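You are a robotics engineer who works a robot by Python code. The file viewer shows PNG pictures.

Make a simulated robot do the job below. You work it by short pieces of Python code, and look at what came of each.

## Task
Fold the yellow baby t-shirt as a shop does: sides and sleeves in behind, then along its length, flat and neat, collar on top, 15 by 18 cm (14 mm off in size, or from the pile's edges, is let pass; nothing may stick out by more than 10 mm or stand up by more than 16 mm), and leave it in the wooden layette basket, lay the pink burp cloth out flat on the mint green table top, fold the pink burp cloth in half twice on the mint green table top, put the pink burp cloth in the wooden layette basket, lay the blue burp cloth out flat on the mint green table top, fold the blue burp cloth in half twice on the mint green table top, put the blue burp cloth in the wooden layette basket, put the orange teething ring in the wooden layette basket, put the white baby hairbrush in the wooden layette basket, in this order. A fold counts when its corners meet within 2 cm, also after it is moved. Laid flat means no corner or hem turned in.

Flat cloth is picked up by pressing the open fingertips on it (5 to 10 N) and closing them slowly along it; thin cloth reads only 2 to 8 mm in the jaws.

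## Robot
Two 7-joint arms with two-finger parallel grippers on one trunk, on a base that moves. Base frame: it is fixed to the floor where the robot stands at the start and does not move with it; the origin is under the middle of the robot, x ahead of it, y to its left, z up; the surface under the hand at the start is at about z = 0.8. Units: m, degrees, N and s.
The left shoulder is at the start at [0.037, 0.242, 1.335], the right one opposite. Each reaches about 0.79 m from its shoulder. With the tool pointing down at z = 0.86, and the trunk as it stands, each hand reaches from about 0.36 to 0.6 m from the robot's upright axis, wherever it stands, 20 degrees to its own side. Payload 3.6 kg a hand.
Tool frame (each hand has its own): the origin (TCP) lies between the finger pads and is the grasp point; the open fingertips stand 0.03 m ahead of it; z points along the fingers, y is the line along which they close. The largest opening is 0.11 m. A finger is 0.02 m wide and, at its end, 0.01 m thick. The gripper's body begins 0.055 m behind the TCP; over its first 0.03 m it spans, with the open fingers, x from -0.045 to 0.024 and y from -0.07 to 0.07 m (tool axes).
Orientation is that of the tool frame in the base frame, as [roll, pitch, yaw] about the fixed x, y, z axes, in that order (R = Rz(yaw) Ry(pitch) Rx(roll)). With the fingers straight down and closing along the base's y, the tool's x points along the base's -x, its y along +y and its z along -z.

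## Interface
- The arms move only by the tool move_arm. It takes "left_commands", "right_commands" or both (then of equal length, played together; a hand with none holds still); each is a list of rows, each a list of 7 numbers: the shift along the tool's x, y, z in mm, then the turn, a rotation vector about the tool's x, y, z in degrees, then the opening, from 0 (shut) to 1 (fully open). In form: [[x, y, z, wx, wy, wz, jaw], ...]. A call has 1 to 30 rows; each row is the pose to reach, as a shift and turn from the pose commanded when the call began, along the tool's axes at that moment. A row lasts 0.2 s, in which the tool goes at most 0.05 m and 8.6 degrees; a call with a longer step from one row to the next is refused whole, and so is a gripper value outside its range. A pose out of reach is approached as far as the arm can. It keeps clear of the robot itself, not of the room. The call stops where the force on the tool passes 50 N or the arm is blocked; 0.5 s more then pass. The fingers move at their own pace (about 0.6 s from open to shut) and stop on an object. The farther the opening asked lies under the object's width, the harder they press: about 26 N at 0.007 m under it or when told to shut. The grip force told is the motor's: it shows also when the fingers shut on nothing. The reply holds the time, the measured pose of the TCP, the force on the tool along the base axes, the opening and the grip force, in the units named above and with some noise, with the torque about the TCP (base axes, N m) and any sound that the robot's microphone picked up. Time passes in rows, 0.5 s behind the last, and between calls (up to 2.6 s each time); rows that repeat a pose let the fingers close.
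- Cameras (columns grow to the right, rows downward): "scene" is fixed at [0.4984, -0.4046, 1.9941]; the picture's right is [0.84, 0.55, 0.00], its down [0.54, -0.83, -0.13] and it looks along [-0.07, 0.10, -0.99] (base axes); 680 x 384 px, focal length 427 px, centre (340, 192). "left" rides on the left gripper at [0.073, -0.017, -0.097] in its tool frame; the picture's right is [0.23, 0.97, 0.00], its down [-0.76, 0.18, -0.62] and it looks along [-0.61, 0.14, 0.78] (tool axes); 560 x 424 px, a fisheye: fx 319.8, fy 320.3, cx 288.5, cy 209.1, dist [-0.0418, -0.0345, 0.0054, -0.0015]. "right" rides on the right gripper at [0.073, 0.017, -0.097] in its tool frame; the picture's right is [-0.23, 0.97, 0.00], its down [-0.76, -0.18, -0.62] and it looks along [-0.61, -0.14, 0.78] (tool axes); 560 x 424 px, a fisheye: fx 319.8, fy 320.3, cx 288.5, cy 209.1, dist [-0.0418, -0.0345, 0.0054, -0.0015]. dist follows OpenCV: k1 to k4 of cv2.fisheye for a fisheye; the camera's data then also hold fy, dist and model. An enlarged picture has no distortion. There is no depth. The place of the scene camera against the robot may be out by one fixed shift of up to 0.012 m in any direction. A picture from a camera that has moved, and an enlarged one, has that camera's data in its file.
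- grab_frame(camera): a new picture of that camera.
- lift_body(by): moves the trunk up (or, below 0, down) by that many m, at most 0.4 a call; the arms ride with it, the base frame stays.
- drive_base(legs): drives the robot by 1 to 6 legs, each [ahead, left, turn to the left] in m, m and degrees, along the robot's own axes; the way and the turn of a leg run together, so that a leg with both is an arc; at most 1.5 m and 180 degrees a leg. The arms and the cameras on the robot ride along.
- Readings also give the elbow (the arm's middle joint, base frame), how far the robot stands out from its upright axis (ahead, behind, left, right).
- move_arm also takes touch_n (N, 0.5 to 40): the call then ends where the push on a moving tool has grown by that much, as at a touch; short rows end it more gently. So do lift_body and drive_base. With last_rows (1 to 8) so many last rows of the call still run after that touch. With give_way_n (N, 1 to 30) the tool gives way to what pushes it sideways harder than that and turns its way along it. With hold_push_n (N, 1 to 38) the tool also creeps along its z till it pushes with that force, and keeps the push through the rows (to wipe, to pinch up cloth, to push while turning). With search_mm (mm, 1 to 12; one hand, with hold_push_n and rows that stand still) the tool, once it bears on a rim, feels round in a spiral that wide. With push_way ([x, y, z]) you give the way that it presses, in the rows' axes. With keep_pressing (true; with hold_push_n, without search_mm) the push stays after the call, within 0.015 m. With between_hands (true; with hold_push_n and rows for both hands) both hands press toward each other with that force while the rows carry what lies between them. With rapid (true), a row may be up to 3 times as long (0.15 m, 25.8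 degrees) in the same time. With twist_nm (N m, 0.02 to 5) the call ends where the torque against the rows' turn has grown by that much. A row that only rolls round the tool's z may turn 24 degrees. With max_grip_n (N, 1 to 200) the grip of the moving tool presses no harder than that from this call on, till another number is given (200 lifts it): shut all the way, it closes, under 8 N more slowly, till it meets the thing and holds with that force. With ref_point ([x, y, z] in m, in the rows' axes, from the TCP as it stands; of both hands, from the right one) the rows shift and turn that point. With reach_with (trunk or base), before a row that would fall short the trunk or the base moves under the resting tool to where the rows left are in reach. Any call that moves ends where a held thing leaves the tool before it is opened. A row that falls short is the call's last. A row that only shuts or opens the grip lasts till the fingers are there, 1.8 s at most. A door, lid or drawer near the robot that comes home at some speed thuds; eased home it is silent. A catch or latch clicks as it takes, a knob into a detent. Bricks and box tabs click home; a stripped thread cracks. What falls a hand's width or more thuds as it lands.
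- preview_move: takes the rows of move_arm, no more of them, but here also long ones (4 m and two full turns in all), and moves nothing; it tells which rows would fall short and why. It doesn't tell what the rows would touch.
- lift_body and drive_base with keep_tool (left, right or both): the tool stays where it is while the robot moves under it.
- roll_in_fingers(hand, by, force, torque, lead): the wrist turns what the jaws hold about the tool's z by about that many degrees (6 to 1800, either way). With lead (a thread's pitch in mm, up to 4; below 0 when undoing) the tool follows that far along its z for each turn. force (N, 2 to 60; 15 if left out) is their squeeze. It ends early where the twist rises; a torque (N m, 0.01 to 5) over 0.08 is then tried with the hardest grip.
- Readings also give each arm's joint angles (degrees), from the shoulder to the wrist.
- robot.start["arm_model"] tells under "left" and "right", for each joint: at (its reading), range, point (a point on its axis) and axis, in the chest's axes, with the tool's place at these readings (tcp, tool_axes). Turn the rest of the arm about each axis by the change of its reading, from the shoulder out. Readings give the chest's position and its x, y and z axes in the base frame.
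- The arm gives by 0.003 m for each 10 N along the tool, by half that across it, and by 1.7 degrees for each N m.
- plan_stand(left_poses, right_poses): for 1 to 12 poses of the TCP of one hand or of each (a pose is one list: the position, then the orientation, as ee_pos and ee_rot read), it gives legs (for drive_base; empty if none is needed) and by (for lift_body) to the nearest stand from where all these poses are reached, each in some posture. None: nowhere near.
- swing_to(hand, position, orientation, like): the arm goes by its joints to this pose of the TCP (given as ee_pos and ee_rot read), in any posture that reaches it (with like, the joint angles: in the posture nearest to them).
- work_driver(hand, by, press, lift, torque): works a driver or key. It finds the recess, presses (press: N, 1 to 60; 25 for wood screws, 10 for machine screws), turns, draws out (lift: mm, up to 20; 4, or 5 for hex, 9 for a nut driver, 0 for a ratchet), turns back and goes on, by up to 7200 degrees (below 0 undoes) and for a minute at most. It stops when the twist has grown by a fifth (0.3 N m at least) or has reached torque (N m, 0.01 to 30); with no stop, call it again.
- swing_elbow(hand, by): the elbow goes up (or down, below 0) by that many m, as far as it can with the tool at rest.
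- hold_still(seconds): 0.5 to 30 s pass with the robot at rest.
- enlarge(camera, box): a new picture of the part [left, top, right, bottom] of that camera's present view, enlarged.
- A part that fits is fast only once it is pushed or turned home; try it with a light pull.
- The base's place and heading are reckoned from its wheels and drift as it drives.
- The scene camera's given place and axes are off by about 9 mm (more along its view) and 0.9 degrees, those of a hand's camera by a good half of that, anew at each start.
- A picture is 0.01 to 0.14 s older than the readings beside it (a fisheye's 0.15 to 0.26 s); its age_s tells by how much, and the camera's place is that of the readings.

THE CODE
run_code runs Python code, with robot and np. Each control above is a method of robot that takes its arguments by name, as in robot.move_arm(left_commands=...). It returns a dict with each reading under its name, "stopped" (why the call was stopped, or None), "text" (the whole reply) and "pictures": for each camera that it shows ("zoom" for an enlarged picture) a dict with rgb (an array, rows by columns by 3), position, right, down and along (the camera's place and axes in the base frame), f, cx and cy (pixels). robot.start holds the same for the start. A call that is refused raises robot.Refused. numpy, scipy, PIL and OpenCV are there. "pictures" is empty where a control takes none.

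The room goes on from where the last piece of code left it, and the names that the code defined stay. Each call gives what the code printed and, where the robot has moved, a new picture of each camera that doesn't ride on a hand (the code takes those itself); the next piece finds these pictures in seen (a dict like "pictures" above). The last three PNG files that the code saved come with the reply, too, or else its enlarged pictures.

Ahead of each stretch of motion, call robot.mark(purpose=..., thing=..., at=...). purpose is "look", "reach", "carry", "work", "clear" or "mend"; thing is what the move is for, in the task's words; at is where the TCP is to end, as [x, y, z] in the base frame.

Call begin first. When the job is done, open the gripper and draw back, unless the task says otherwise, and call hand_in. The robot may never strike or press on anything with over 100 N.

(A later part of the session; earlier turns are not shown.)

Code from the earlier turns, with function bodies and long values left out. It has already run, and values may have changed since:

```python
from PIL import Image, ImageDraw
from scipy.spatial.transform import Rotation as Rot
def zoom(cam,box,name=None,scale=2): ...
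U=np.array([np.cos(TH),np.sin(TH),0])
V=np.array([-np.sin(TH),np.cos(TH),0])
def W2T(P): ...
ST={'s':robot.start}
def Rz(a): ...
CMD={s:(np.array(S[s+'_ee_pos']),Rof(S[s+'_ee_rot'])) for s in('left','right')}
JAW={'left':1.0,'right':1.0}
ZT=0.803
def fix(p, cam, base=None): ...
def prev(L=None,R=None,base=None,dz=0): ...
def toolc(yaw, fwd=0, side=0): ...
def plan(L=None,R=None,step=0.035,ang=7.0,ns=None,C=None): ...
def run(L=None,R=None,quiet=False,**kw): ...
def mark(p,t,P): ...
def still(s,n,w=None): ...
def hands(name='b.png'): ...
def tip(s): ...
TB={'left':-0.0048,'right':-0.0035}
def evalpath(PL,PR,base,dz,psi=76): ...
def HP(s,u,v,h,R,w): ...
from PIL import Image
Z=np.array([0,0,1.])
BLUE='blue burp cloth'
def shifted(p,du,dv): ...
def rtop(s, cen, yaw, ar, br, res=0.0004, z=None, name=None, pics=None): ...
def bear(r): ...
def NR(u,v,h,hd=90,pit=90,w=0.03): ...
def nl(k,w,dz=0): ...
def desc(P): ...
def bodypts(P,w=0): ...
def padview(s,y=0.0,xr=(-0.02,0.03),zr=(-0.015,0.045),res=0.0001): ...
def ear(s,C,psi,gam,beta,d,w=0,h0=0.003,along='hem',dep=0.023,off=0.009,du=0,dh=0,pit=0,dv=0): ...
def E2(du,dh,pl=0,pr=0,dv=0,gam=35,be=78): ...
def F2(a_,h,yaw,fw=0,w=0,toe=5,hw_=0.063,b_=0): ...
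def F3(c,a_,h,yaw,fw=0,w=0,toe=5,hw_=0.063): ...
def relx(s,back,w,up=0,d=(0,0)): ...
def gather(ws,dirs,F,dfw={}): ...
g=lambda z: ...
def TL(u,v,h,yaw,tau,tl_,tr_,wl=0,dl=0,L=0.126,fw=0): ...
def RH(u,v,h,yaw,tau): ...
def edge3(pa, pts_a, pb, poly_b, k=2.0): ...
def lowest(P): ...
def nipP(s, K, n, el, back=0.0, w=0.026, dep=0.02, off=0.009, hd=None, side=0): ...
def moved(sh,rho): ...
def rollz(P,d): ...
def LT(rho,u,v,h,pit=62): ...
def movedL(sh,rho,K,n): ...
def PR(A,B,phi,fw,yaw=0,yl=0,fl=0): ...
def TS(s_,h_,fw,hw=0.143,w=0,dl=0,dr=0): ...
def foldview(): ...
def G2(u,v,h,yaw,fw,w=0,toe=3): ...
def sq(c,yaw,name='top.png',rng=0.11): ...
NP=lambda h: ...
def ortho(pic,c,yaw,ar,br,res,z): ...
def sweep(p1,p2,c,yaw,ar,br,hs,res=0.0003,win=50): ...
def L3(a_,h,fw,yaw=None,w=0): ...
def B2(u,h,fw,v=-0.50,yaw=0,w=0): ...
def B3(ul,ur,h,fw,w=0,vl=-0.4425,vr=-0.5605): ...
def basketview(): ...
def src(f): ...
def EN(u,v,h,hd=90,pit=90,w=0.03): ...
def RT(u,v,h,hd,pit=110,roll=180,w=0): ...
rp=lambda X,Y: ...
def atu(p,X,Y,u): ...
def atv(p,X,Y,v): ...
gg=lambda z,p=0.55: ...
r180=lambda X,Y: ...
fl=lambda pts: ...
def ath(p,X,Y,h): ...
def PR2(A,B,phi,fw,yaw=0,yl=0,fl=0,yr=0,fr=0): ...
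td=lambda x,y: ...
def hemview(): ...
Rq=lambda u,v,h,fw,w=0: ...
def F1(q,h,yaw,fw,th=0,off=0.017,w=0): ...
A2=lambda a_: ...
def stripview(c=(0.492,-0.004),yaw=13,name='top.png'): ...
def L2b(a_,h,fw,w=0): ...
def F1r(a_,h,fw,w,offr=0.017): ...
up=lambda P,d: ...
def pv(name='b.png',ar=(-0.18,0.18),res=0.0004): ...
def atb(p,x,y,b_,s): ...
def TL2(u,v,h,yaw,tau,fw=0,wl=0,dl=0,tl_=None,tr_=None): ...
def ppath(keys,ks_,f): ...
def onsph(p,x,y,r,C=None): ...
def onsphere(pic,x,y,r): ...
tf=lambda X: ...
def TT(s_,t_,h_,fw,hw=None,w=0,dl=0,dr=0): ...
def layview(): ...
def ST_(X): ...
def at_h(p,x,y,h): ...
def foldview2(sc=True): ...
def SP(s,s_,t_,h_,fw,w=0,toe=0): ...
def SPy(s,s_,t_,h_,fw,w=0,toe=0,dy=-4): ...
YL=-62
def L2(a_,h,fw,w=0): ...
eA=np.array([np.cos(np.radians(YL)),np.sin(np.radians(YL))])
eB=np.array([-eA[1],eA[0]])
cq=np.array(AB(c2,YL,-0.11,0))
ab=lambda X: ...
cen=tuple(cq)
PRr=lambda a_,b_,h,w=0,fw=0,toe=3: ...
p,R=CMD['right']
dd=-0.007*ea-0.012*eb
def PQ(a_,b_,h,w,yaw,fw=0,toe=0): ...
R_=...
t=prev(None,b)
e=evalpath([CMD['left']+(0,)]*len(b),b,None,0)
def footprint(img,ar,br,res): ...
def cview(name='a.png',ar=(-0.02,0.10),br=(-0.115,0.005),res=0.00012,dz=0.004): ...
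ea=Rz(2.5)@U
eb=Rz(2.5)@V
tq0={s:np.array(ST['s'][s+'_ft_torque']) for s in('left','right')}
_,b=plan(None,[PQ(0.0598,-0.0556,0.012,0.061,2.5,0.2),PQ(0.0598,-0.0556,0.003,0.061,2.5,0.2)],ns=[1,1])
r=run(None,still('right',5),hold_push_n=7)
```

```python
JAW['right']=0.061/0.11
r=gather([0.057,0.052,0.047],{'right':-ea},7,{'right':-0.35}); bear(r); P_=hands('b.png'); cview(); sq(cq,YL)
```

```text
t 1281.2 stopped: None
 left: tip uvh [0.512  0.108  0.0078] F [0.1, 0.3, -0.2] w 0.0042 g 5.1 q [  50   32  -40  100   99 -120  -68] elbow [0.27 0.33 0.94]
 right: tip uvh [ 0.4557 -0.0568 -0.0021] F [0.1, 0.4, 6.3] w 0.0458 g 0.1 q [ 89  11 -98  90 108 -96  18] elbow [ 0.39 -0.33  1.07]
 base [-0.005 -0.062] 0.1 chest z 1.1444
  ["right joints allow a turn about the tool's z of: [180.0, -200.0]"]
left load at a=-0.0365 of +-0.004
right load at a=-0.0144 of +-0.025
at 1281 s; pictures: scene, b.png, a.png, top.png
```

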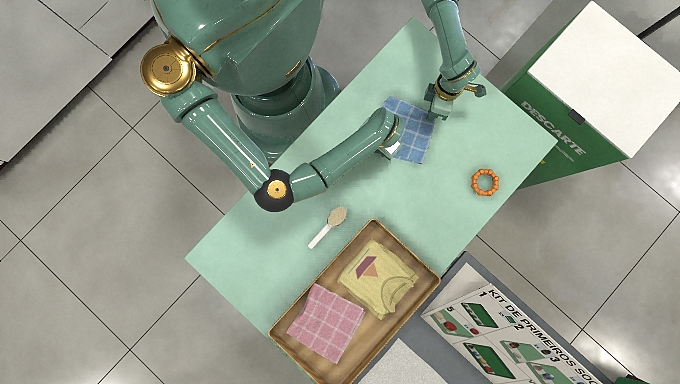

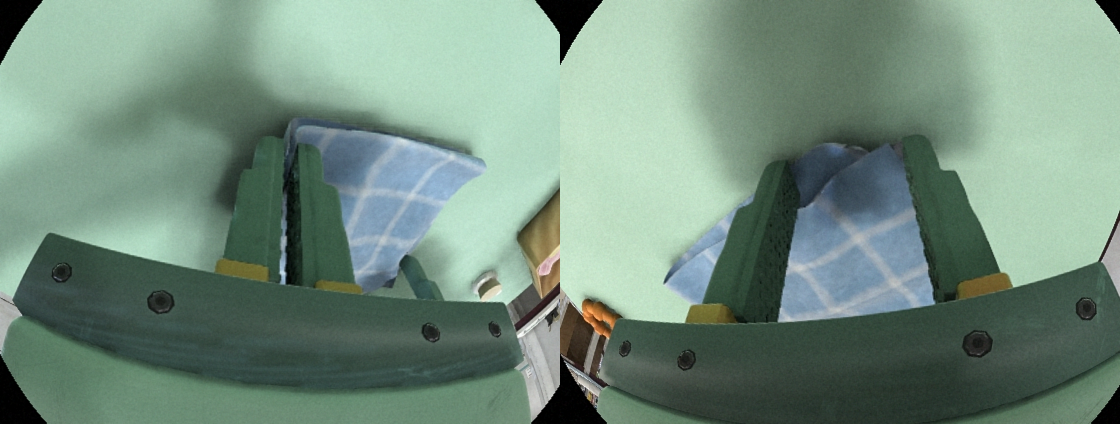

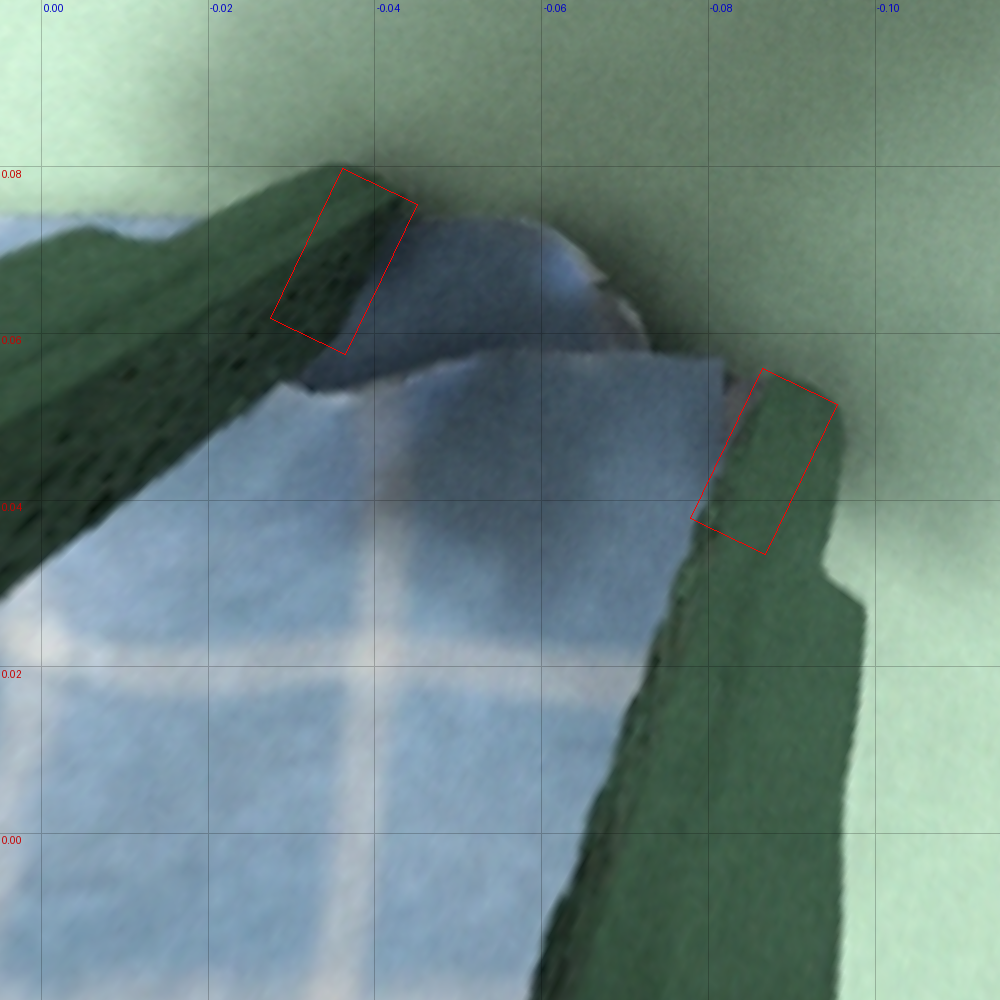

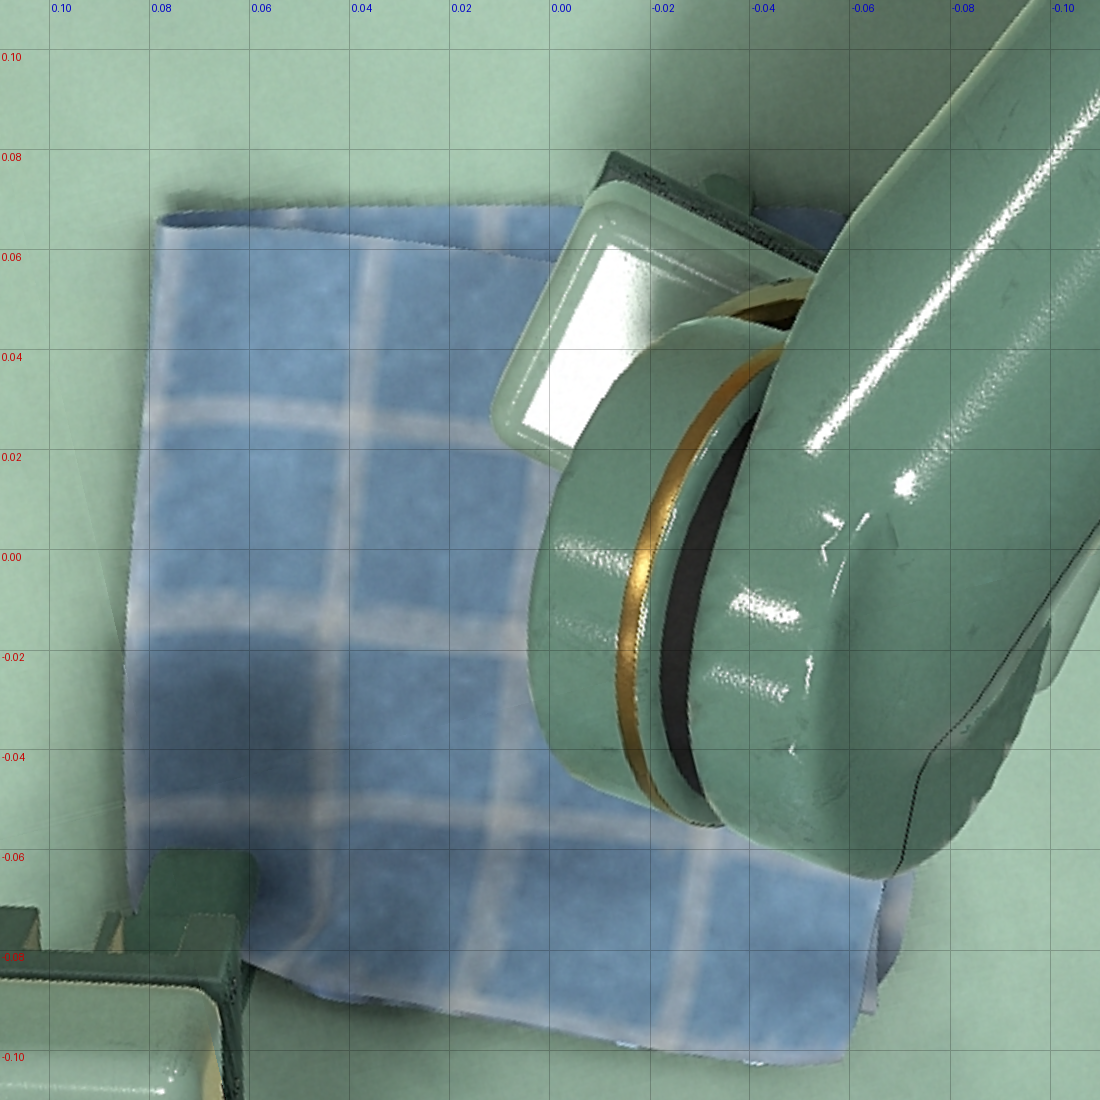

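```python
p,R=CMD['right']; JAW['right']=0.046/0.11
def tilt(p,R,d):
    R2=Rot.from_rotvec(-eb*np.radians(d)).as_matrix()@R; return p+0.03*(R[:,2]-R2[:,2]),R2
rows=[(p+ea*0.004,R,0.046/0.11),(p+ea*0.0075,R,0.054/0.11),(p+ea*0.0075,R,0.061/0.11),(p+ea*0.0075,R,0.061/0.11)]
p2,R2=tilt(p+ea*0.0075,R,-1.5); rows+=[(p2-Z*0.0005,R2,0.061/0.11)]*3
r=run(None,rows,hold_push_n=7); bear(r); print(np.round(np.array(r['right_ft_torque'])-tq0['right'],3),desc(CMD['right'])); P_=hands('b.png'); cview()
```

```text
t 1283.0 stopped: None
 left: tip uvh [0.5118 0.1078 0.008 ] F [0.1, 0.5, -0.1] w 0.0042 g 5.3 q [  50   32  -40  100   99 -120  -68] elbow [0.27 0.33 0.94]
 right: tip uvh [ 0.4629 -0.056  -0.0027] F [-1.9, -0.5, 7.0] w 0.0606 g 0.2 q [ 89  10 -97  87 110 -97  16] elbow [ 0.39 -0.33  1.07]
 base [-0.005 -0.062] 0.1 chest z 1.1445
  ["right joints allow a turn about the tool's z of: [190.0, -190.0]"]
left load at a=-0.0234 of +-0.004
right load at a=0.0055 of +-0.032
[0.05 0.01 0.02] (array([ 0.4629, -0.056 , -0.0027]), array([ 0.04, -1.  , -0.  ]), array([-0.03,  0.  , -1.  ]))
at 1283 s; pictures: scene, b.png, a.png
```

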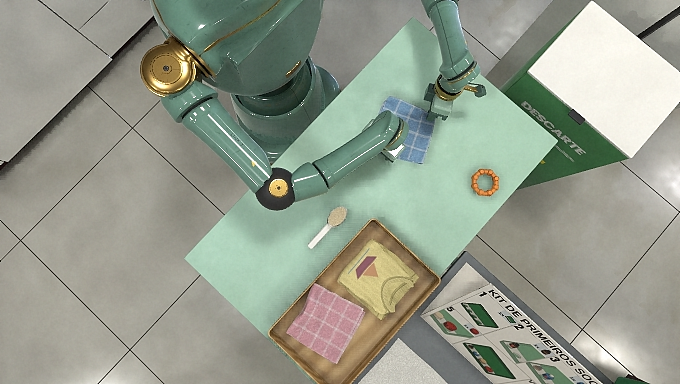

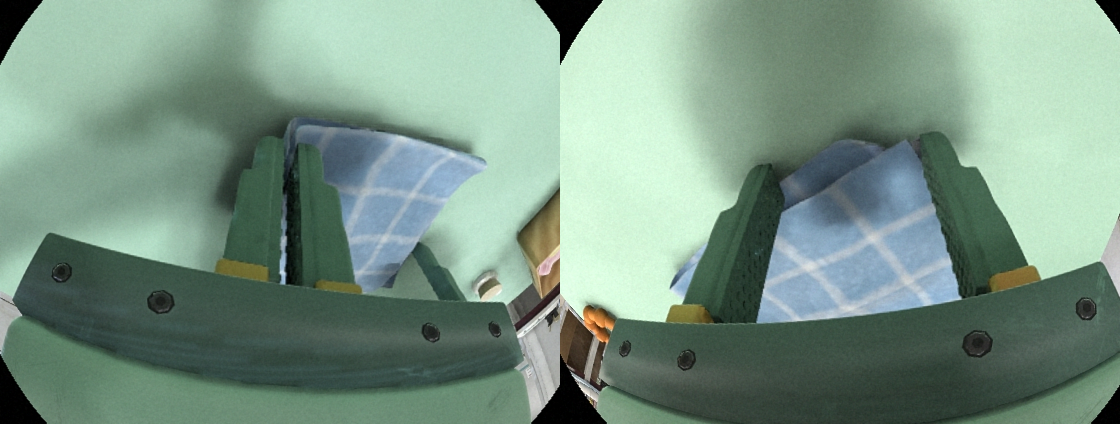

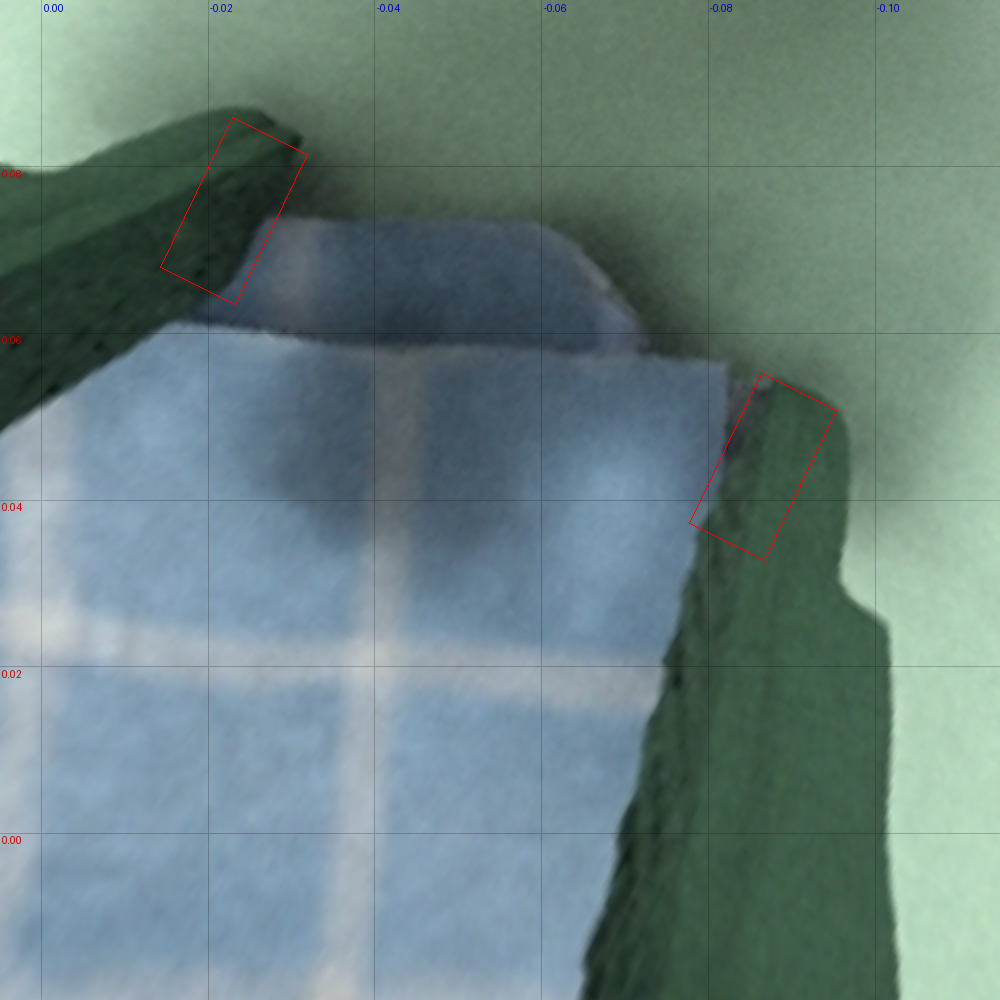

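```python
p,R=CMD['right']; JAW['right']=0.061/0.11
ws=[0.057,0.052,0.047]; wl=[0.061]+ws; wp=ws+[ws[-1]]
rows=[]
for w,x in zip(wl,wp):
    p2,R2=tilt(p-ea*(0.061-x)/2,R,-0.15-0.5*(0.061-w)/0.014); rows.append((p2,R2,w/0.11))
r=run(None,rows,hold_push_n=7); bear(r); P_=hands('b.png'); cview(); sq(cq,YL)
```

```text
t 1284.1 stopped: None
 left: tip uvh [0.5119 0.1078 0.008 ] F [0.1, 0.2, -0.1] w 0.0042 g 5.4 q [  50   32  -40  100   99 -120  -68] elbow [0.27 0.33 0.94]
 right: tip uvh [ 0.4569 -0.0565 -0.0026] F [-0.7, 0.2, 6.7] w 0.0458 g 0.1 q [ 89  10 -97  88 110 -97  17] elbow [ 0.39 -0.33  1.07]
 base [-0.005 -0.062] 0.1 chest z 1.1445
  ["right joints allow a turn about the tool's z of: [190.0, -200.0]"]
left load at a=-0.0369 of +-0.004
right load at a=-0.0014 of +-0.025
at 1284 s; pictures: scene, b.png, a.png, top.png
```

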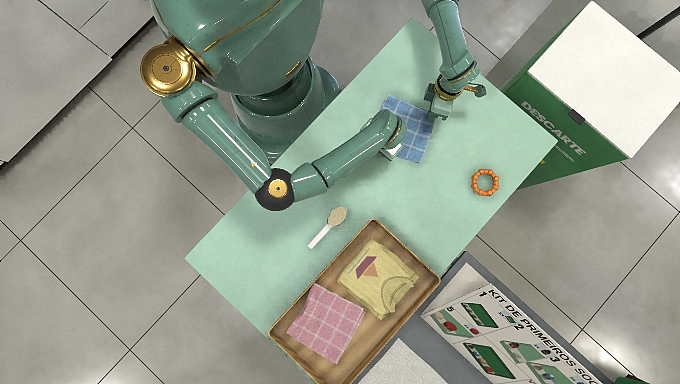

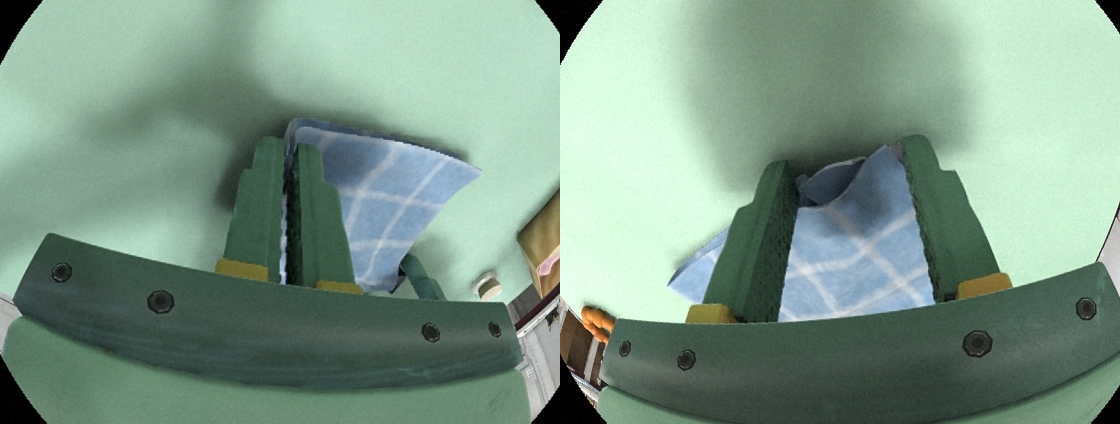

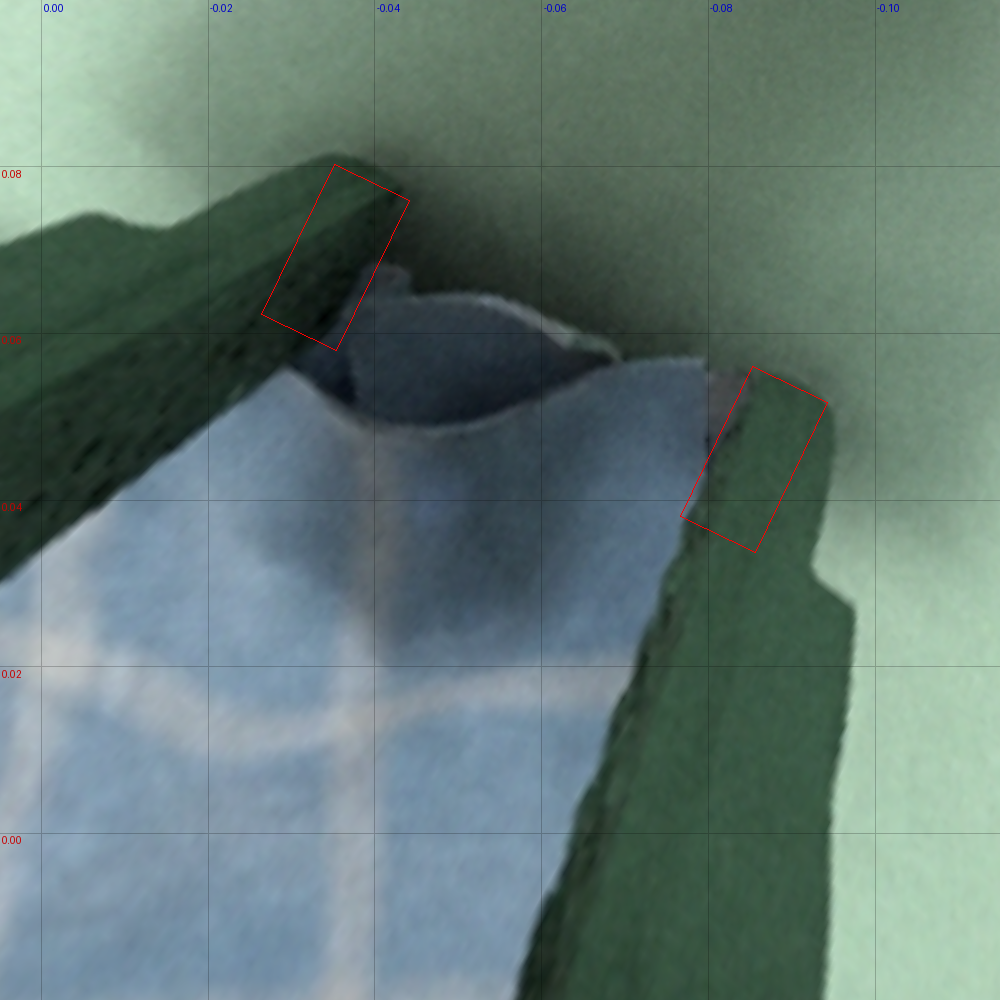

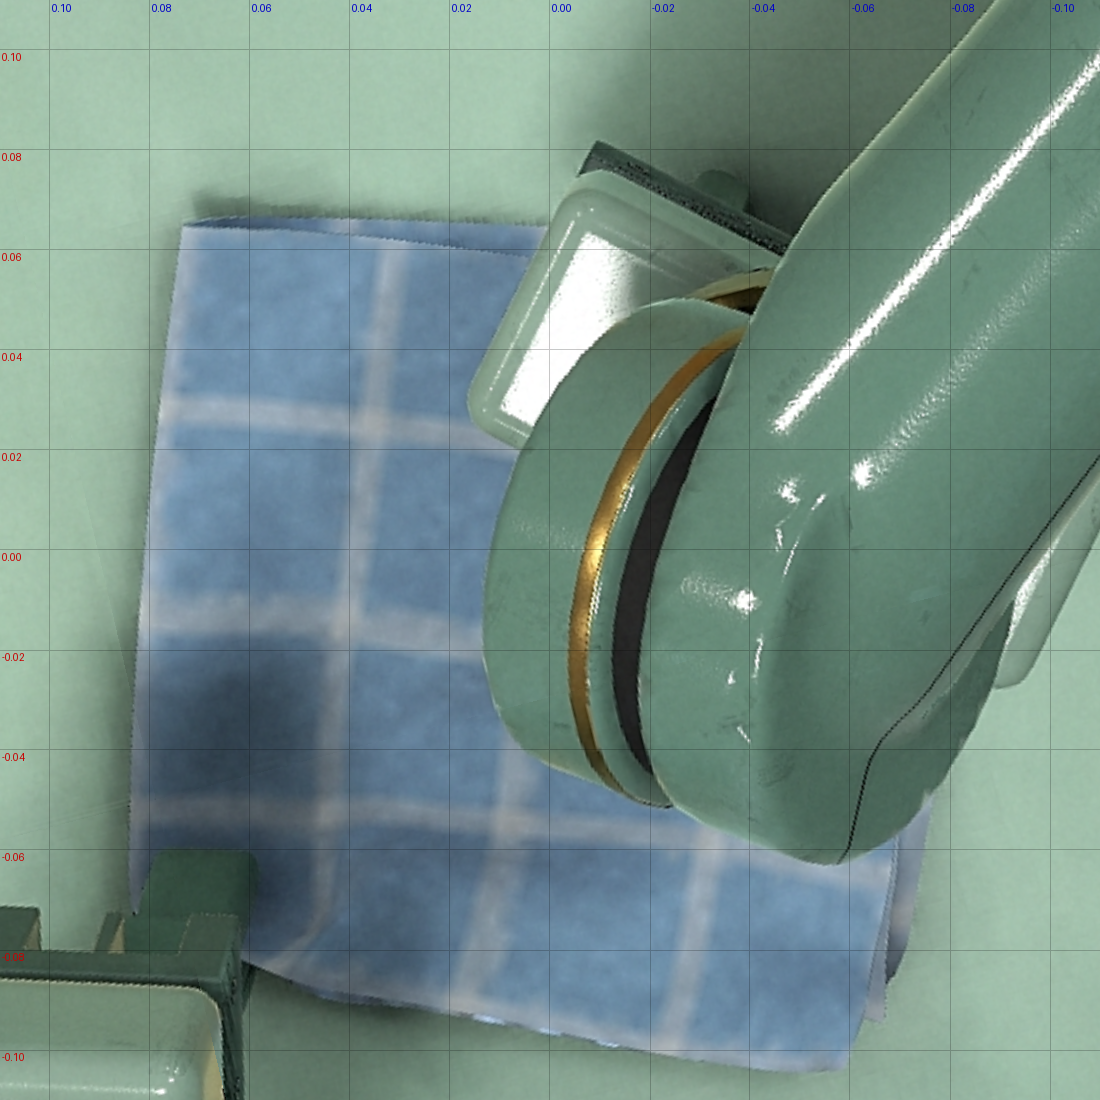

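```python
p,R=CMD['right']; JAW['right']=0.046/0.11; tp=p+0.03*R[:,2]; yv=R[:,1]*np.sign(R[:,1]@ea); Ap=tp+yv*(0.023+0.007)
def aboutA(d,w,up=0):
    Q=Rot.from_rotvec(-eb*np.radians(d)).as_matrix(); R2=Q@R; t2=Ap-(Q@yv)*(w/2+0.007)+Z*up
    return (t2-0.03*R2[:,2],R2,w/0.11)
rows=[aboutA(-4,0.046),aboutA(-9,0.046),aboutA(-14,0.046),aboutA(-14,0.046),aboutA(-14,0.046,0.008),aboutA(-8,0.046,0.024)]
print(prev(None,rows)); r=run(None,rows[:4],quiet=True); cview('b.png'); r=run(None,rows[4:]); P_=hands('c.png'); cview(); sq(cq,YL)
Image.open('b.png').save('b.png')
```

```text
every row is in reach
t 1285.9 stopped: None
 left: tip uvh [0.5123 0.1081 0.0078] F [0.2, 0.1, 0.2] w 0.0042 g 5.3 q [  50   32  -40  100   99 -120  -68] elbow [0.27 0.33 0.94]
 right: tip uvh [ 0.4563 -0.0573  0.0222] F [-0.8, -0.5, 0.2] w 0.0458 g 0.1 q [  91    8  -96   81  124 -103   12] elbow [ 0.39 -0.32  1.09]
 base [-0.005 -0.062] 0.1 chest z 1.1446
  ["right joints allow a turn about the tool's z of: [190.0, -210.0]"]
at 1286 s; pictures: scene, a.png, top.png, b.png
```

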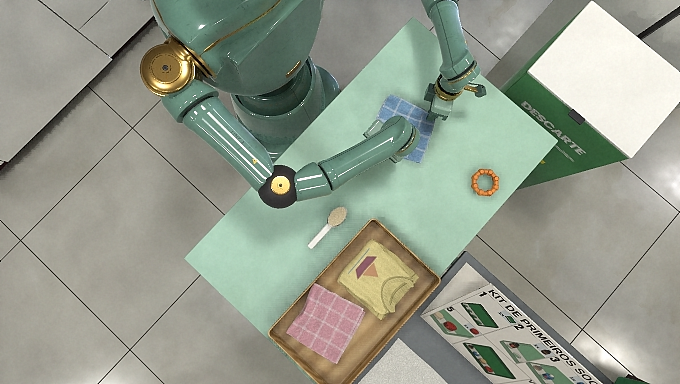

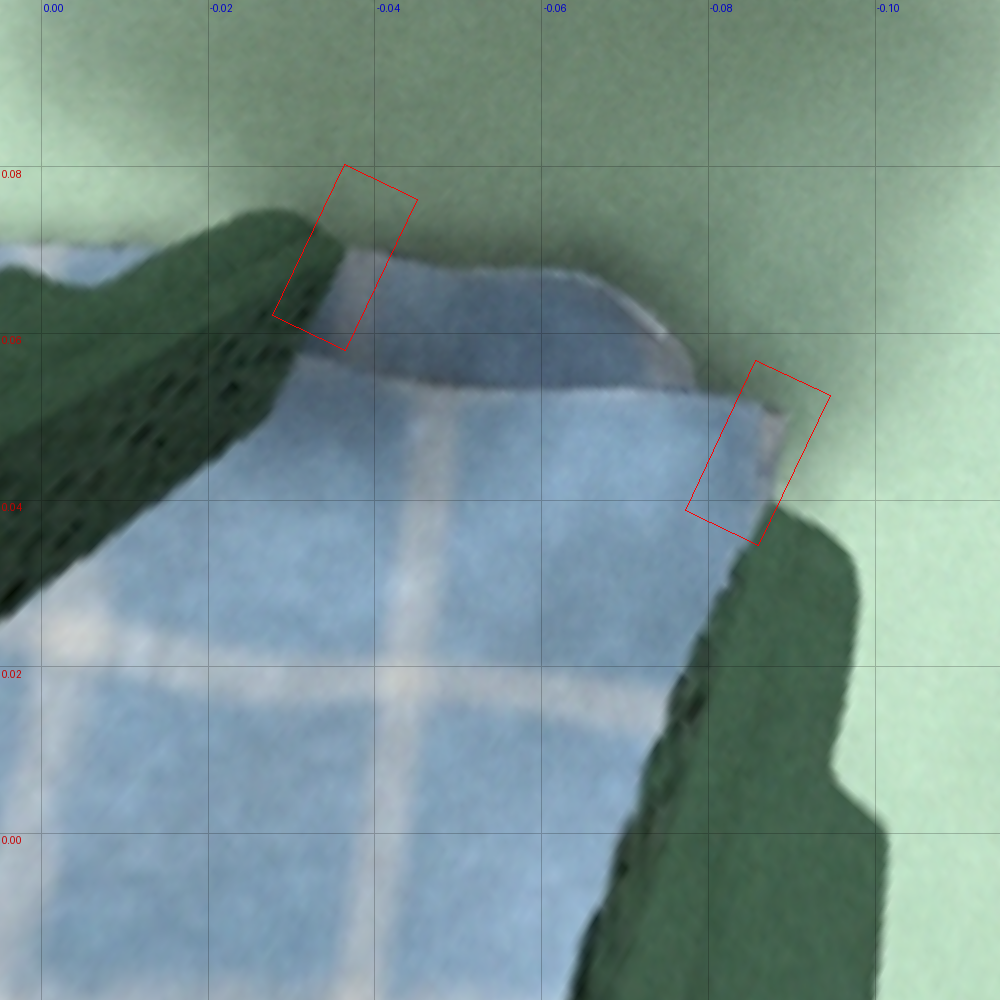

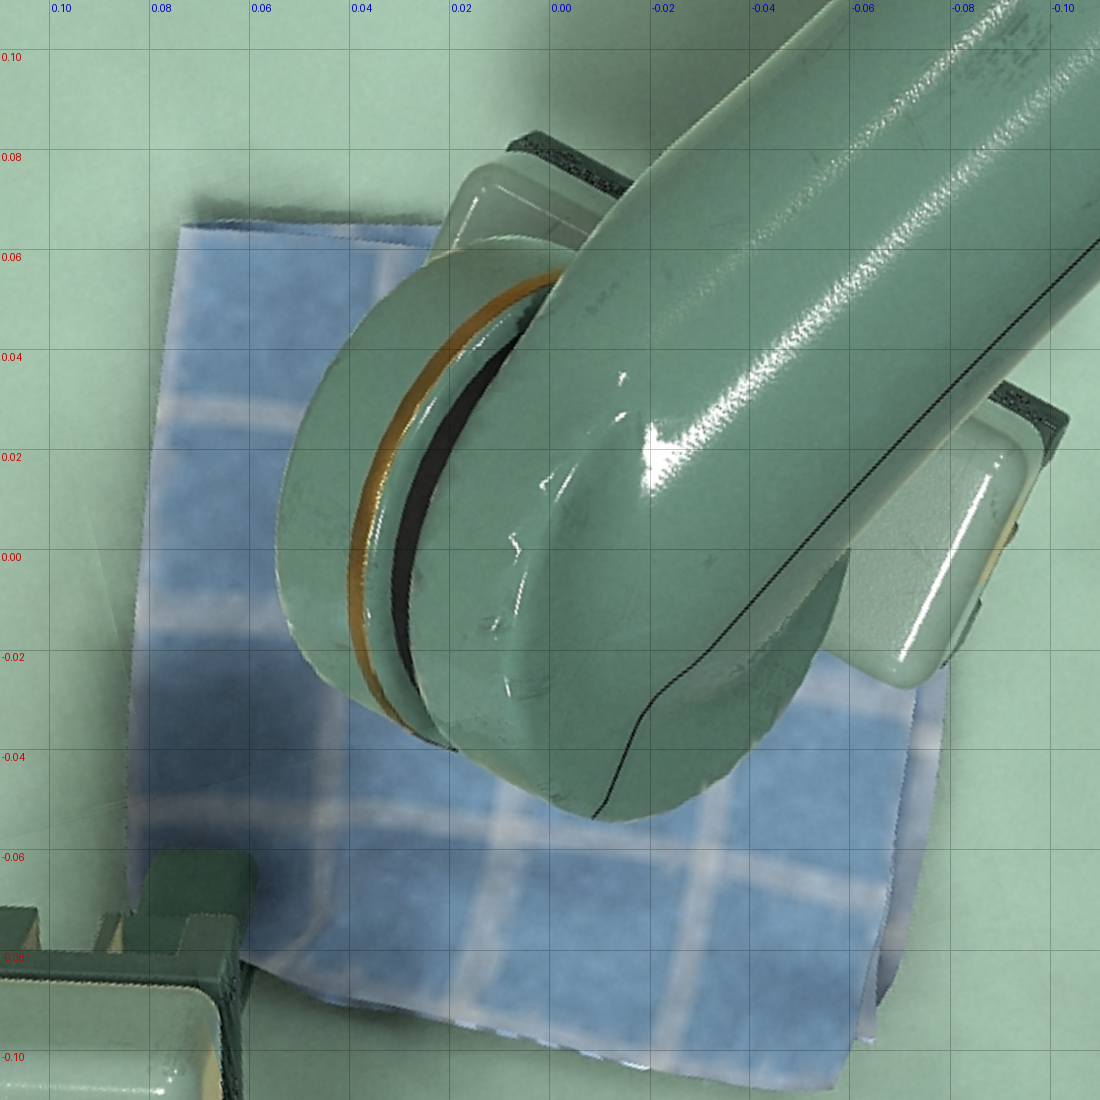

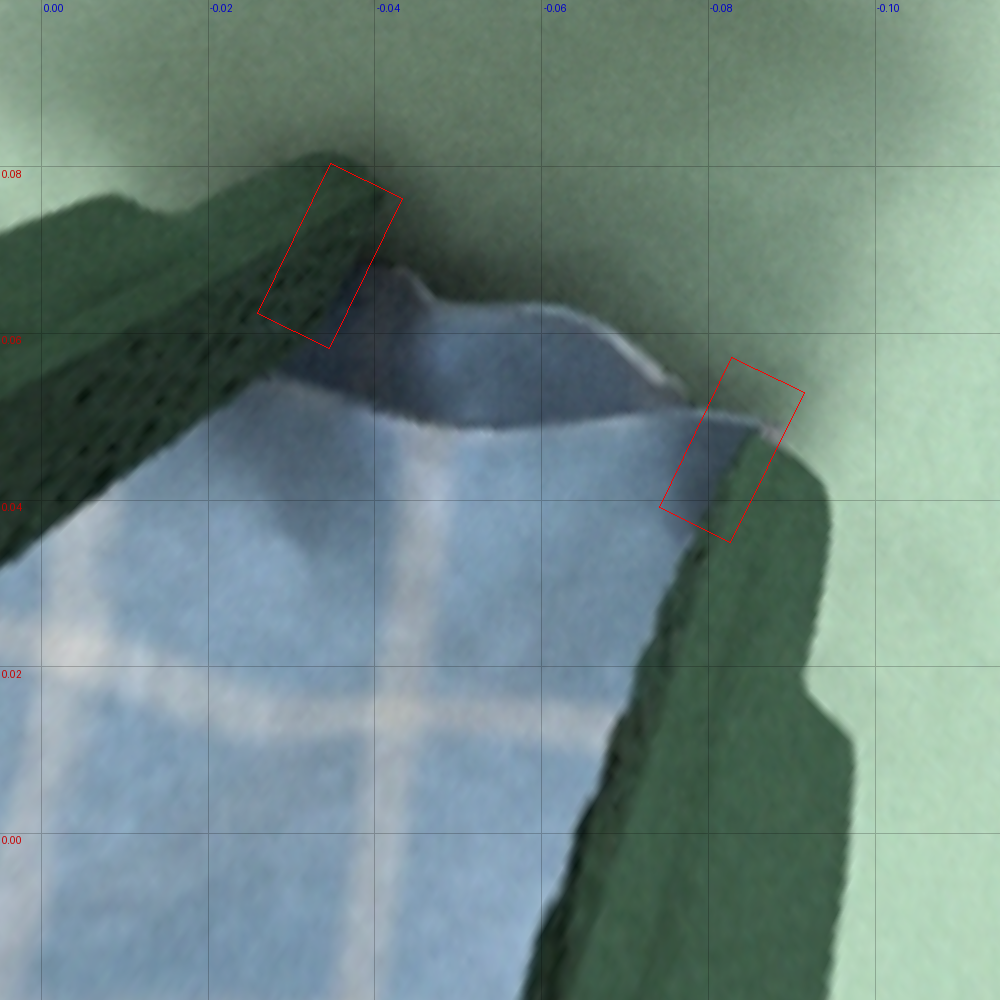

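```python
def LD(u,v,h,yaw,fw,toe,w=0):
    # left hand on the folded corner: tilt in the cloth's plane by toe, lean the plane by fw
    return HP('left',u,v,h,Rz(yaw)@Rot.from_rotvec(-V*np.radians(fw)).as_matrix()@toolc(-90,0,-toe),w)
print(desc(LD(0.512,0.108,0.012,-62,15,3)),desc(CMD['left']))
for yaw in(-62,-45,-30,-15):
    print(yaw,[(u_,v_,evalpath([LD(u_,v_,0.24,yaw,8,45)],None,None,0)[0::2]) for u_,v_ in((0.47,0.02),(0.50,-0.02),(0.55,-0.05),(0.58,-0.06))])
for hd,pit in((70,60),(90,60),(110,60),(70,75),(100,75)):
    print(hd,pit,[(u_,v_,evalpath(None,[NR(u_,v_,0.10,hd,pit)],None,0)[0::2]) for u_,v_ in((0.45,-0.12),(0.50,-0.13),(0.55,-0.13))],lowest(NR(0.5,-0.12,0.10,hd,pit)))
```

```text
(array([0.512 , 0.108 , 0.0072]), array([ 0.89,  0.46, -0.05]), array([ 0.08, -0.25, -0.96])) (array([0.5123, 0.1081, 0.0078]), array([ 0.89,  0.45, -0.05]), array([ 0.07, -0.25, -0.97]))
-62 [(0.47, 0.02, (-14, 71)), (0.5, -0.02, (-12, 56)), (0.55, -0.05, (-99, 0)), (0.58, -0.06, (-99, 0))]
-45 [(0.47, 0.02, (1, 84)), (0.5, -0.02, (4, 72)), (0.55, -0.05, (3, 47)), (0.58, -0.06, (-99, 0))]
-30 [(0.47, 0.02, (13, 95)), (0.5, -0.02, (16, 85)), (0.55, -0.05, (16, 66)), (0.58, -0.06, (15, 51))]
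-15 [(0.47, 0.02, (26, 106)), (0.5, -0.02, (29, 97)), (0.55, -0.05, (29, 81)), (0.58, -0.06, (28, 70))]
70 60 [(0.45, -0.12, (19, 125)), (0.5, -0.13, (30, 114)), (0.55, -0.13, (42, 102))] 0.075
90 60 [(0.45, -0.12, (34, 110)), (0.5, -0.13, (37, 98)), (0.55, -0.13, (31, 84))] 0.075
110 60 [(0.45, -0.12, (23, 94)), (0.5, -0.13, (17, 79)), (0.55, -0.13, (12, 60))] 0.075
70 75 [(0.45, -0.12, (23, 121)), (0.5, -0.13, (34, 110)), (0.55, -0.13, (41, 98))] 0.034
100 75 [(0.45, -0.12, (17, 96)), (0.5, -0.13, (10, 82)), (0.55, -0.13, (5, 64))] 0.034
at 1286 s; pictures: none, as the robot has not moved
```

```python
L_=[LD(0.511,0.107,0.02,-62,14,4),LD(0.506,0.098,0.05,-62,12,9),LD(0.494,0.072,0.115,-59,8,18),LD(0.484,0.04,0.18,-52,6,29),LD(0.49,0.012,0.228,-42,6,39),LD(0.52,-0.022,0.24,-32,6,45),LD(0.527,-0.028,0.24,-30,6,45)]
R_=[PQ(0.068,-0.066,0.04,0.046,2,-5,4),HP('right',0.45,-0.10,0.065,Rz(0)@toolc(90,0,14),0.046),NR(0.45,-0.145,0.085,85,32,0.046),NR(0.45,-0.17,0.095,78,46,0.046),NR(0.45,-0.175,0.095,72,56,0.046),NR(0.455,-0.165,0.09,66,62,0.046),NR(0.456,-0.163,0.09,65,63,0.046)]
a,b=plan(L_,R_,ns=[2,2,3,3,3,3,1]); t=prev(a,b); e=evalpath(a,b,None,0); print(t,e,min(lowest(x) for x in b[4:]),min(lowest(x) for x in a[4:]))
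if t.startswith('every') and e[1]>0.012:
    mark('mend',BLUE,a[-1][0]); r=run(a,b)
```

```text
every row is in reach (8, np.float64(0.066), 74, np.float64(0.182)) 0.056 0.171
t 1289.8 stopped: None
 left: tip uvh [ 0.5269 -0.0279  0.2345] F [0.0, 0.1, -0.5] w 0.0042 g 5.6 q [  86   22  -54   74  148 -116  -30] elbow [0.37 0.28 1.08]
 right: tip uvh [ 0.4555 -0.1628  0.0874] F [-2.6, -0.4, 2.9] w 0.0458 g 0.0 q [ 54  64 -67 125  84 -27 -10] elbow [ 0.2  -0.57  1.03]
 base [-0.005 -0.062] 0.1 chest z 1.1451
  ["left joints allow a turn about the tool's z of: [180.0, -220.0]", "right joints allow a turn about the tool's z of: [180.0, -330.0]"]
at 1290 s; pictures: scene
```

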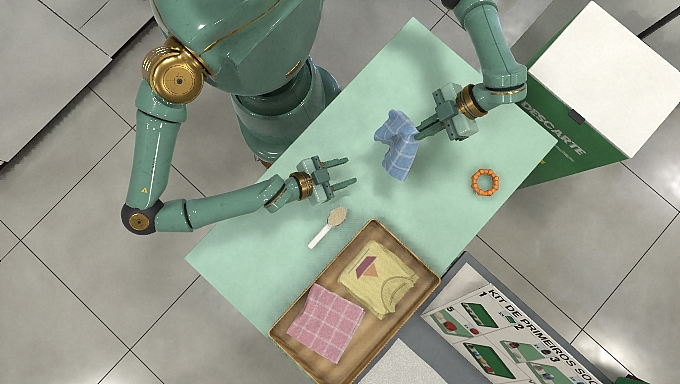

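```python
P_=hands('b.png'); z_=zoom('scene',[350,100,470,210],'top.png',1.8)
Image.fromarray(gg(P_['right'],0.7)).resize((1120,848),Image.LANCZOS).save('a.png')
```

```text
at 1291 s; pictures: b.png, top.png, a.png
```

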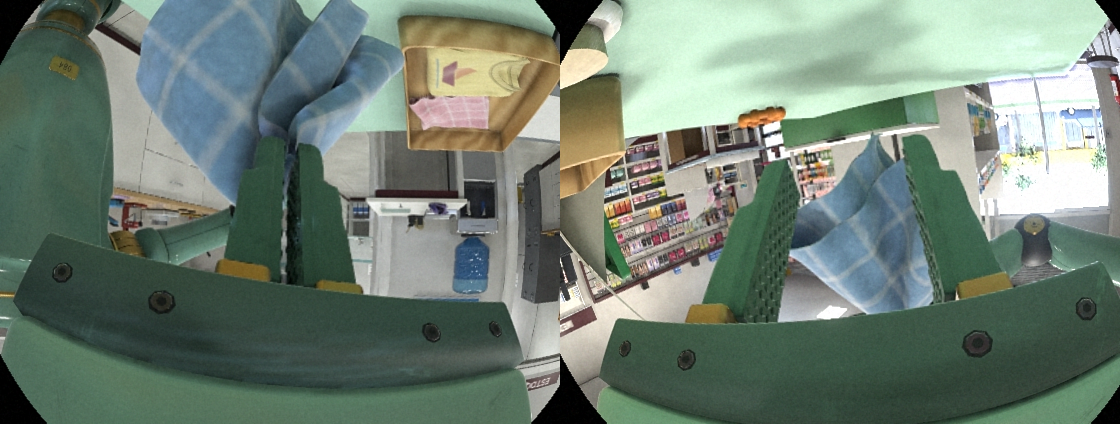

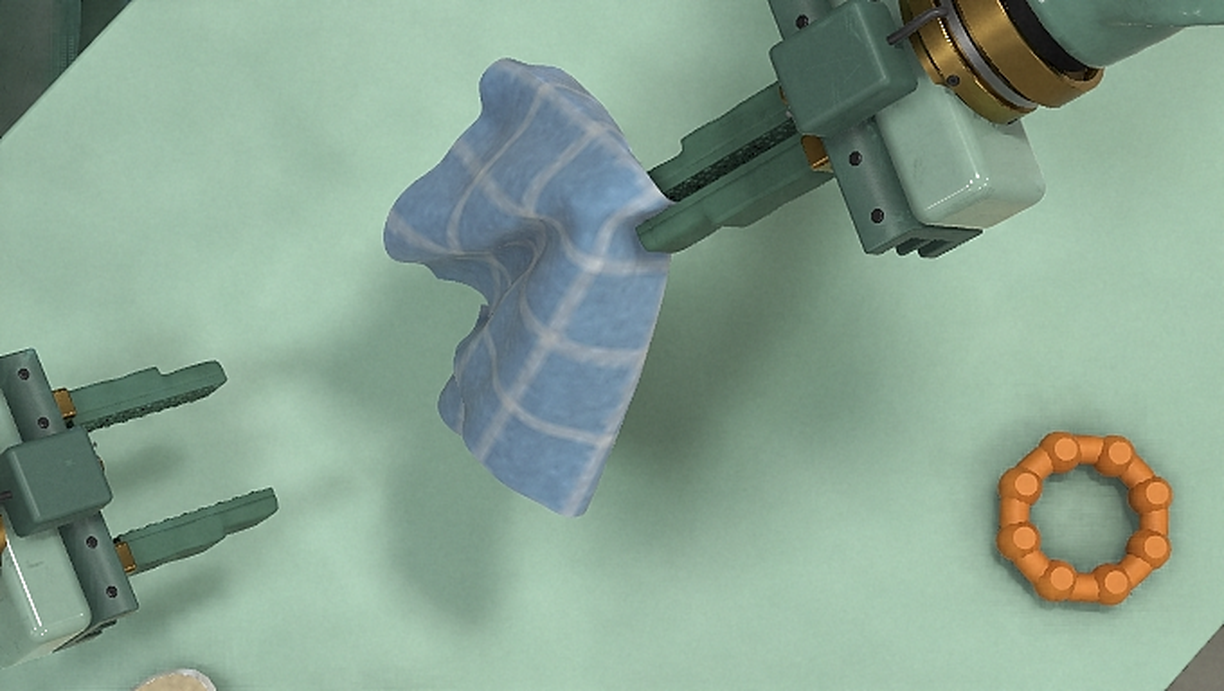

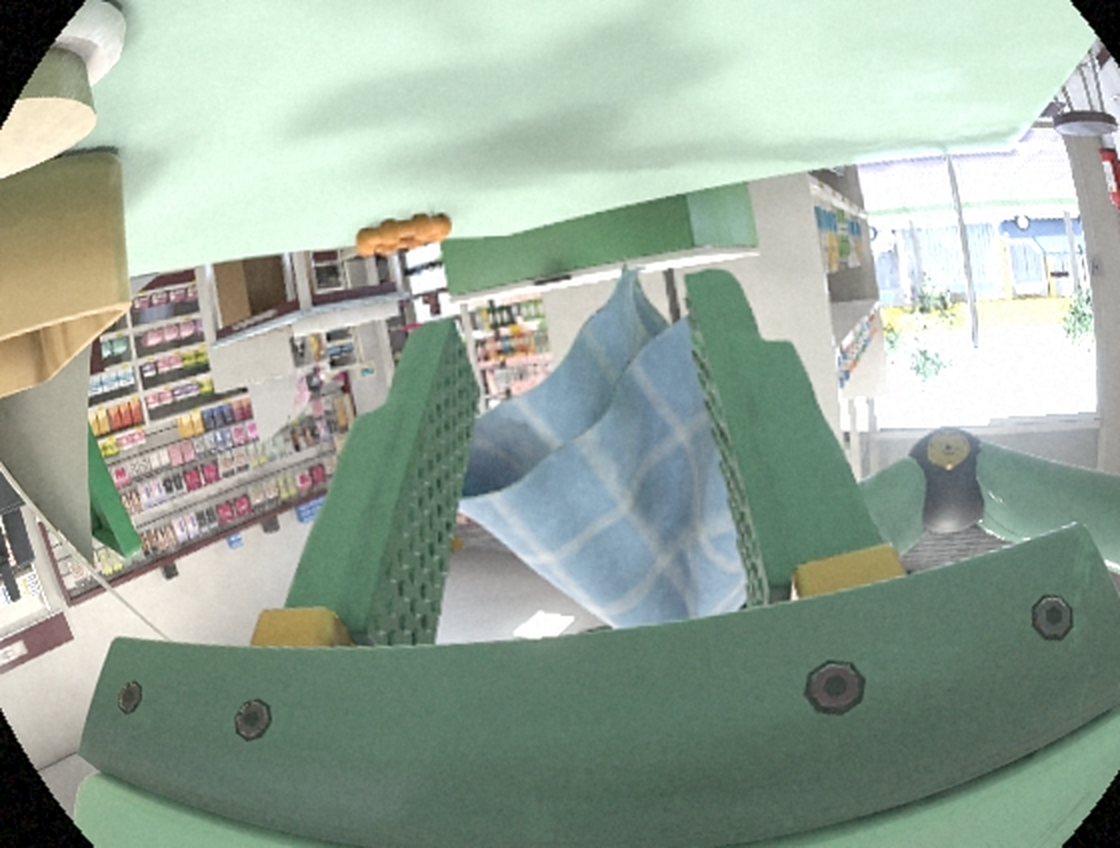

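```python
zR=fix(zoom('right',[205,110,415,320]),'right',P_['right']); Image.fromarray(gg(zR,0.6)).resize((1120,1120),Image.LANCZOS).rotate(180).save('a.png')
bs=robot.grab_frame(camera='scene')['pictures']['scene']
zS=shifted(fix(zoom('scene',[365,102,430,186]),'scene',bs),0.006,-0.003); Image.fromarray(gg(zS,0.8)).resize((1360,768),Image.LANCZOS).save('top.png')
Image.fromarray(gg(P_['left'],0.7)).resize((1120,848),Image.LANCZOS).save('b.png')
```

```text
at 1291 s; pictures: a.png, top.png, b.png
```

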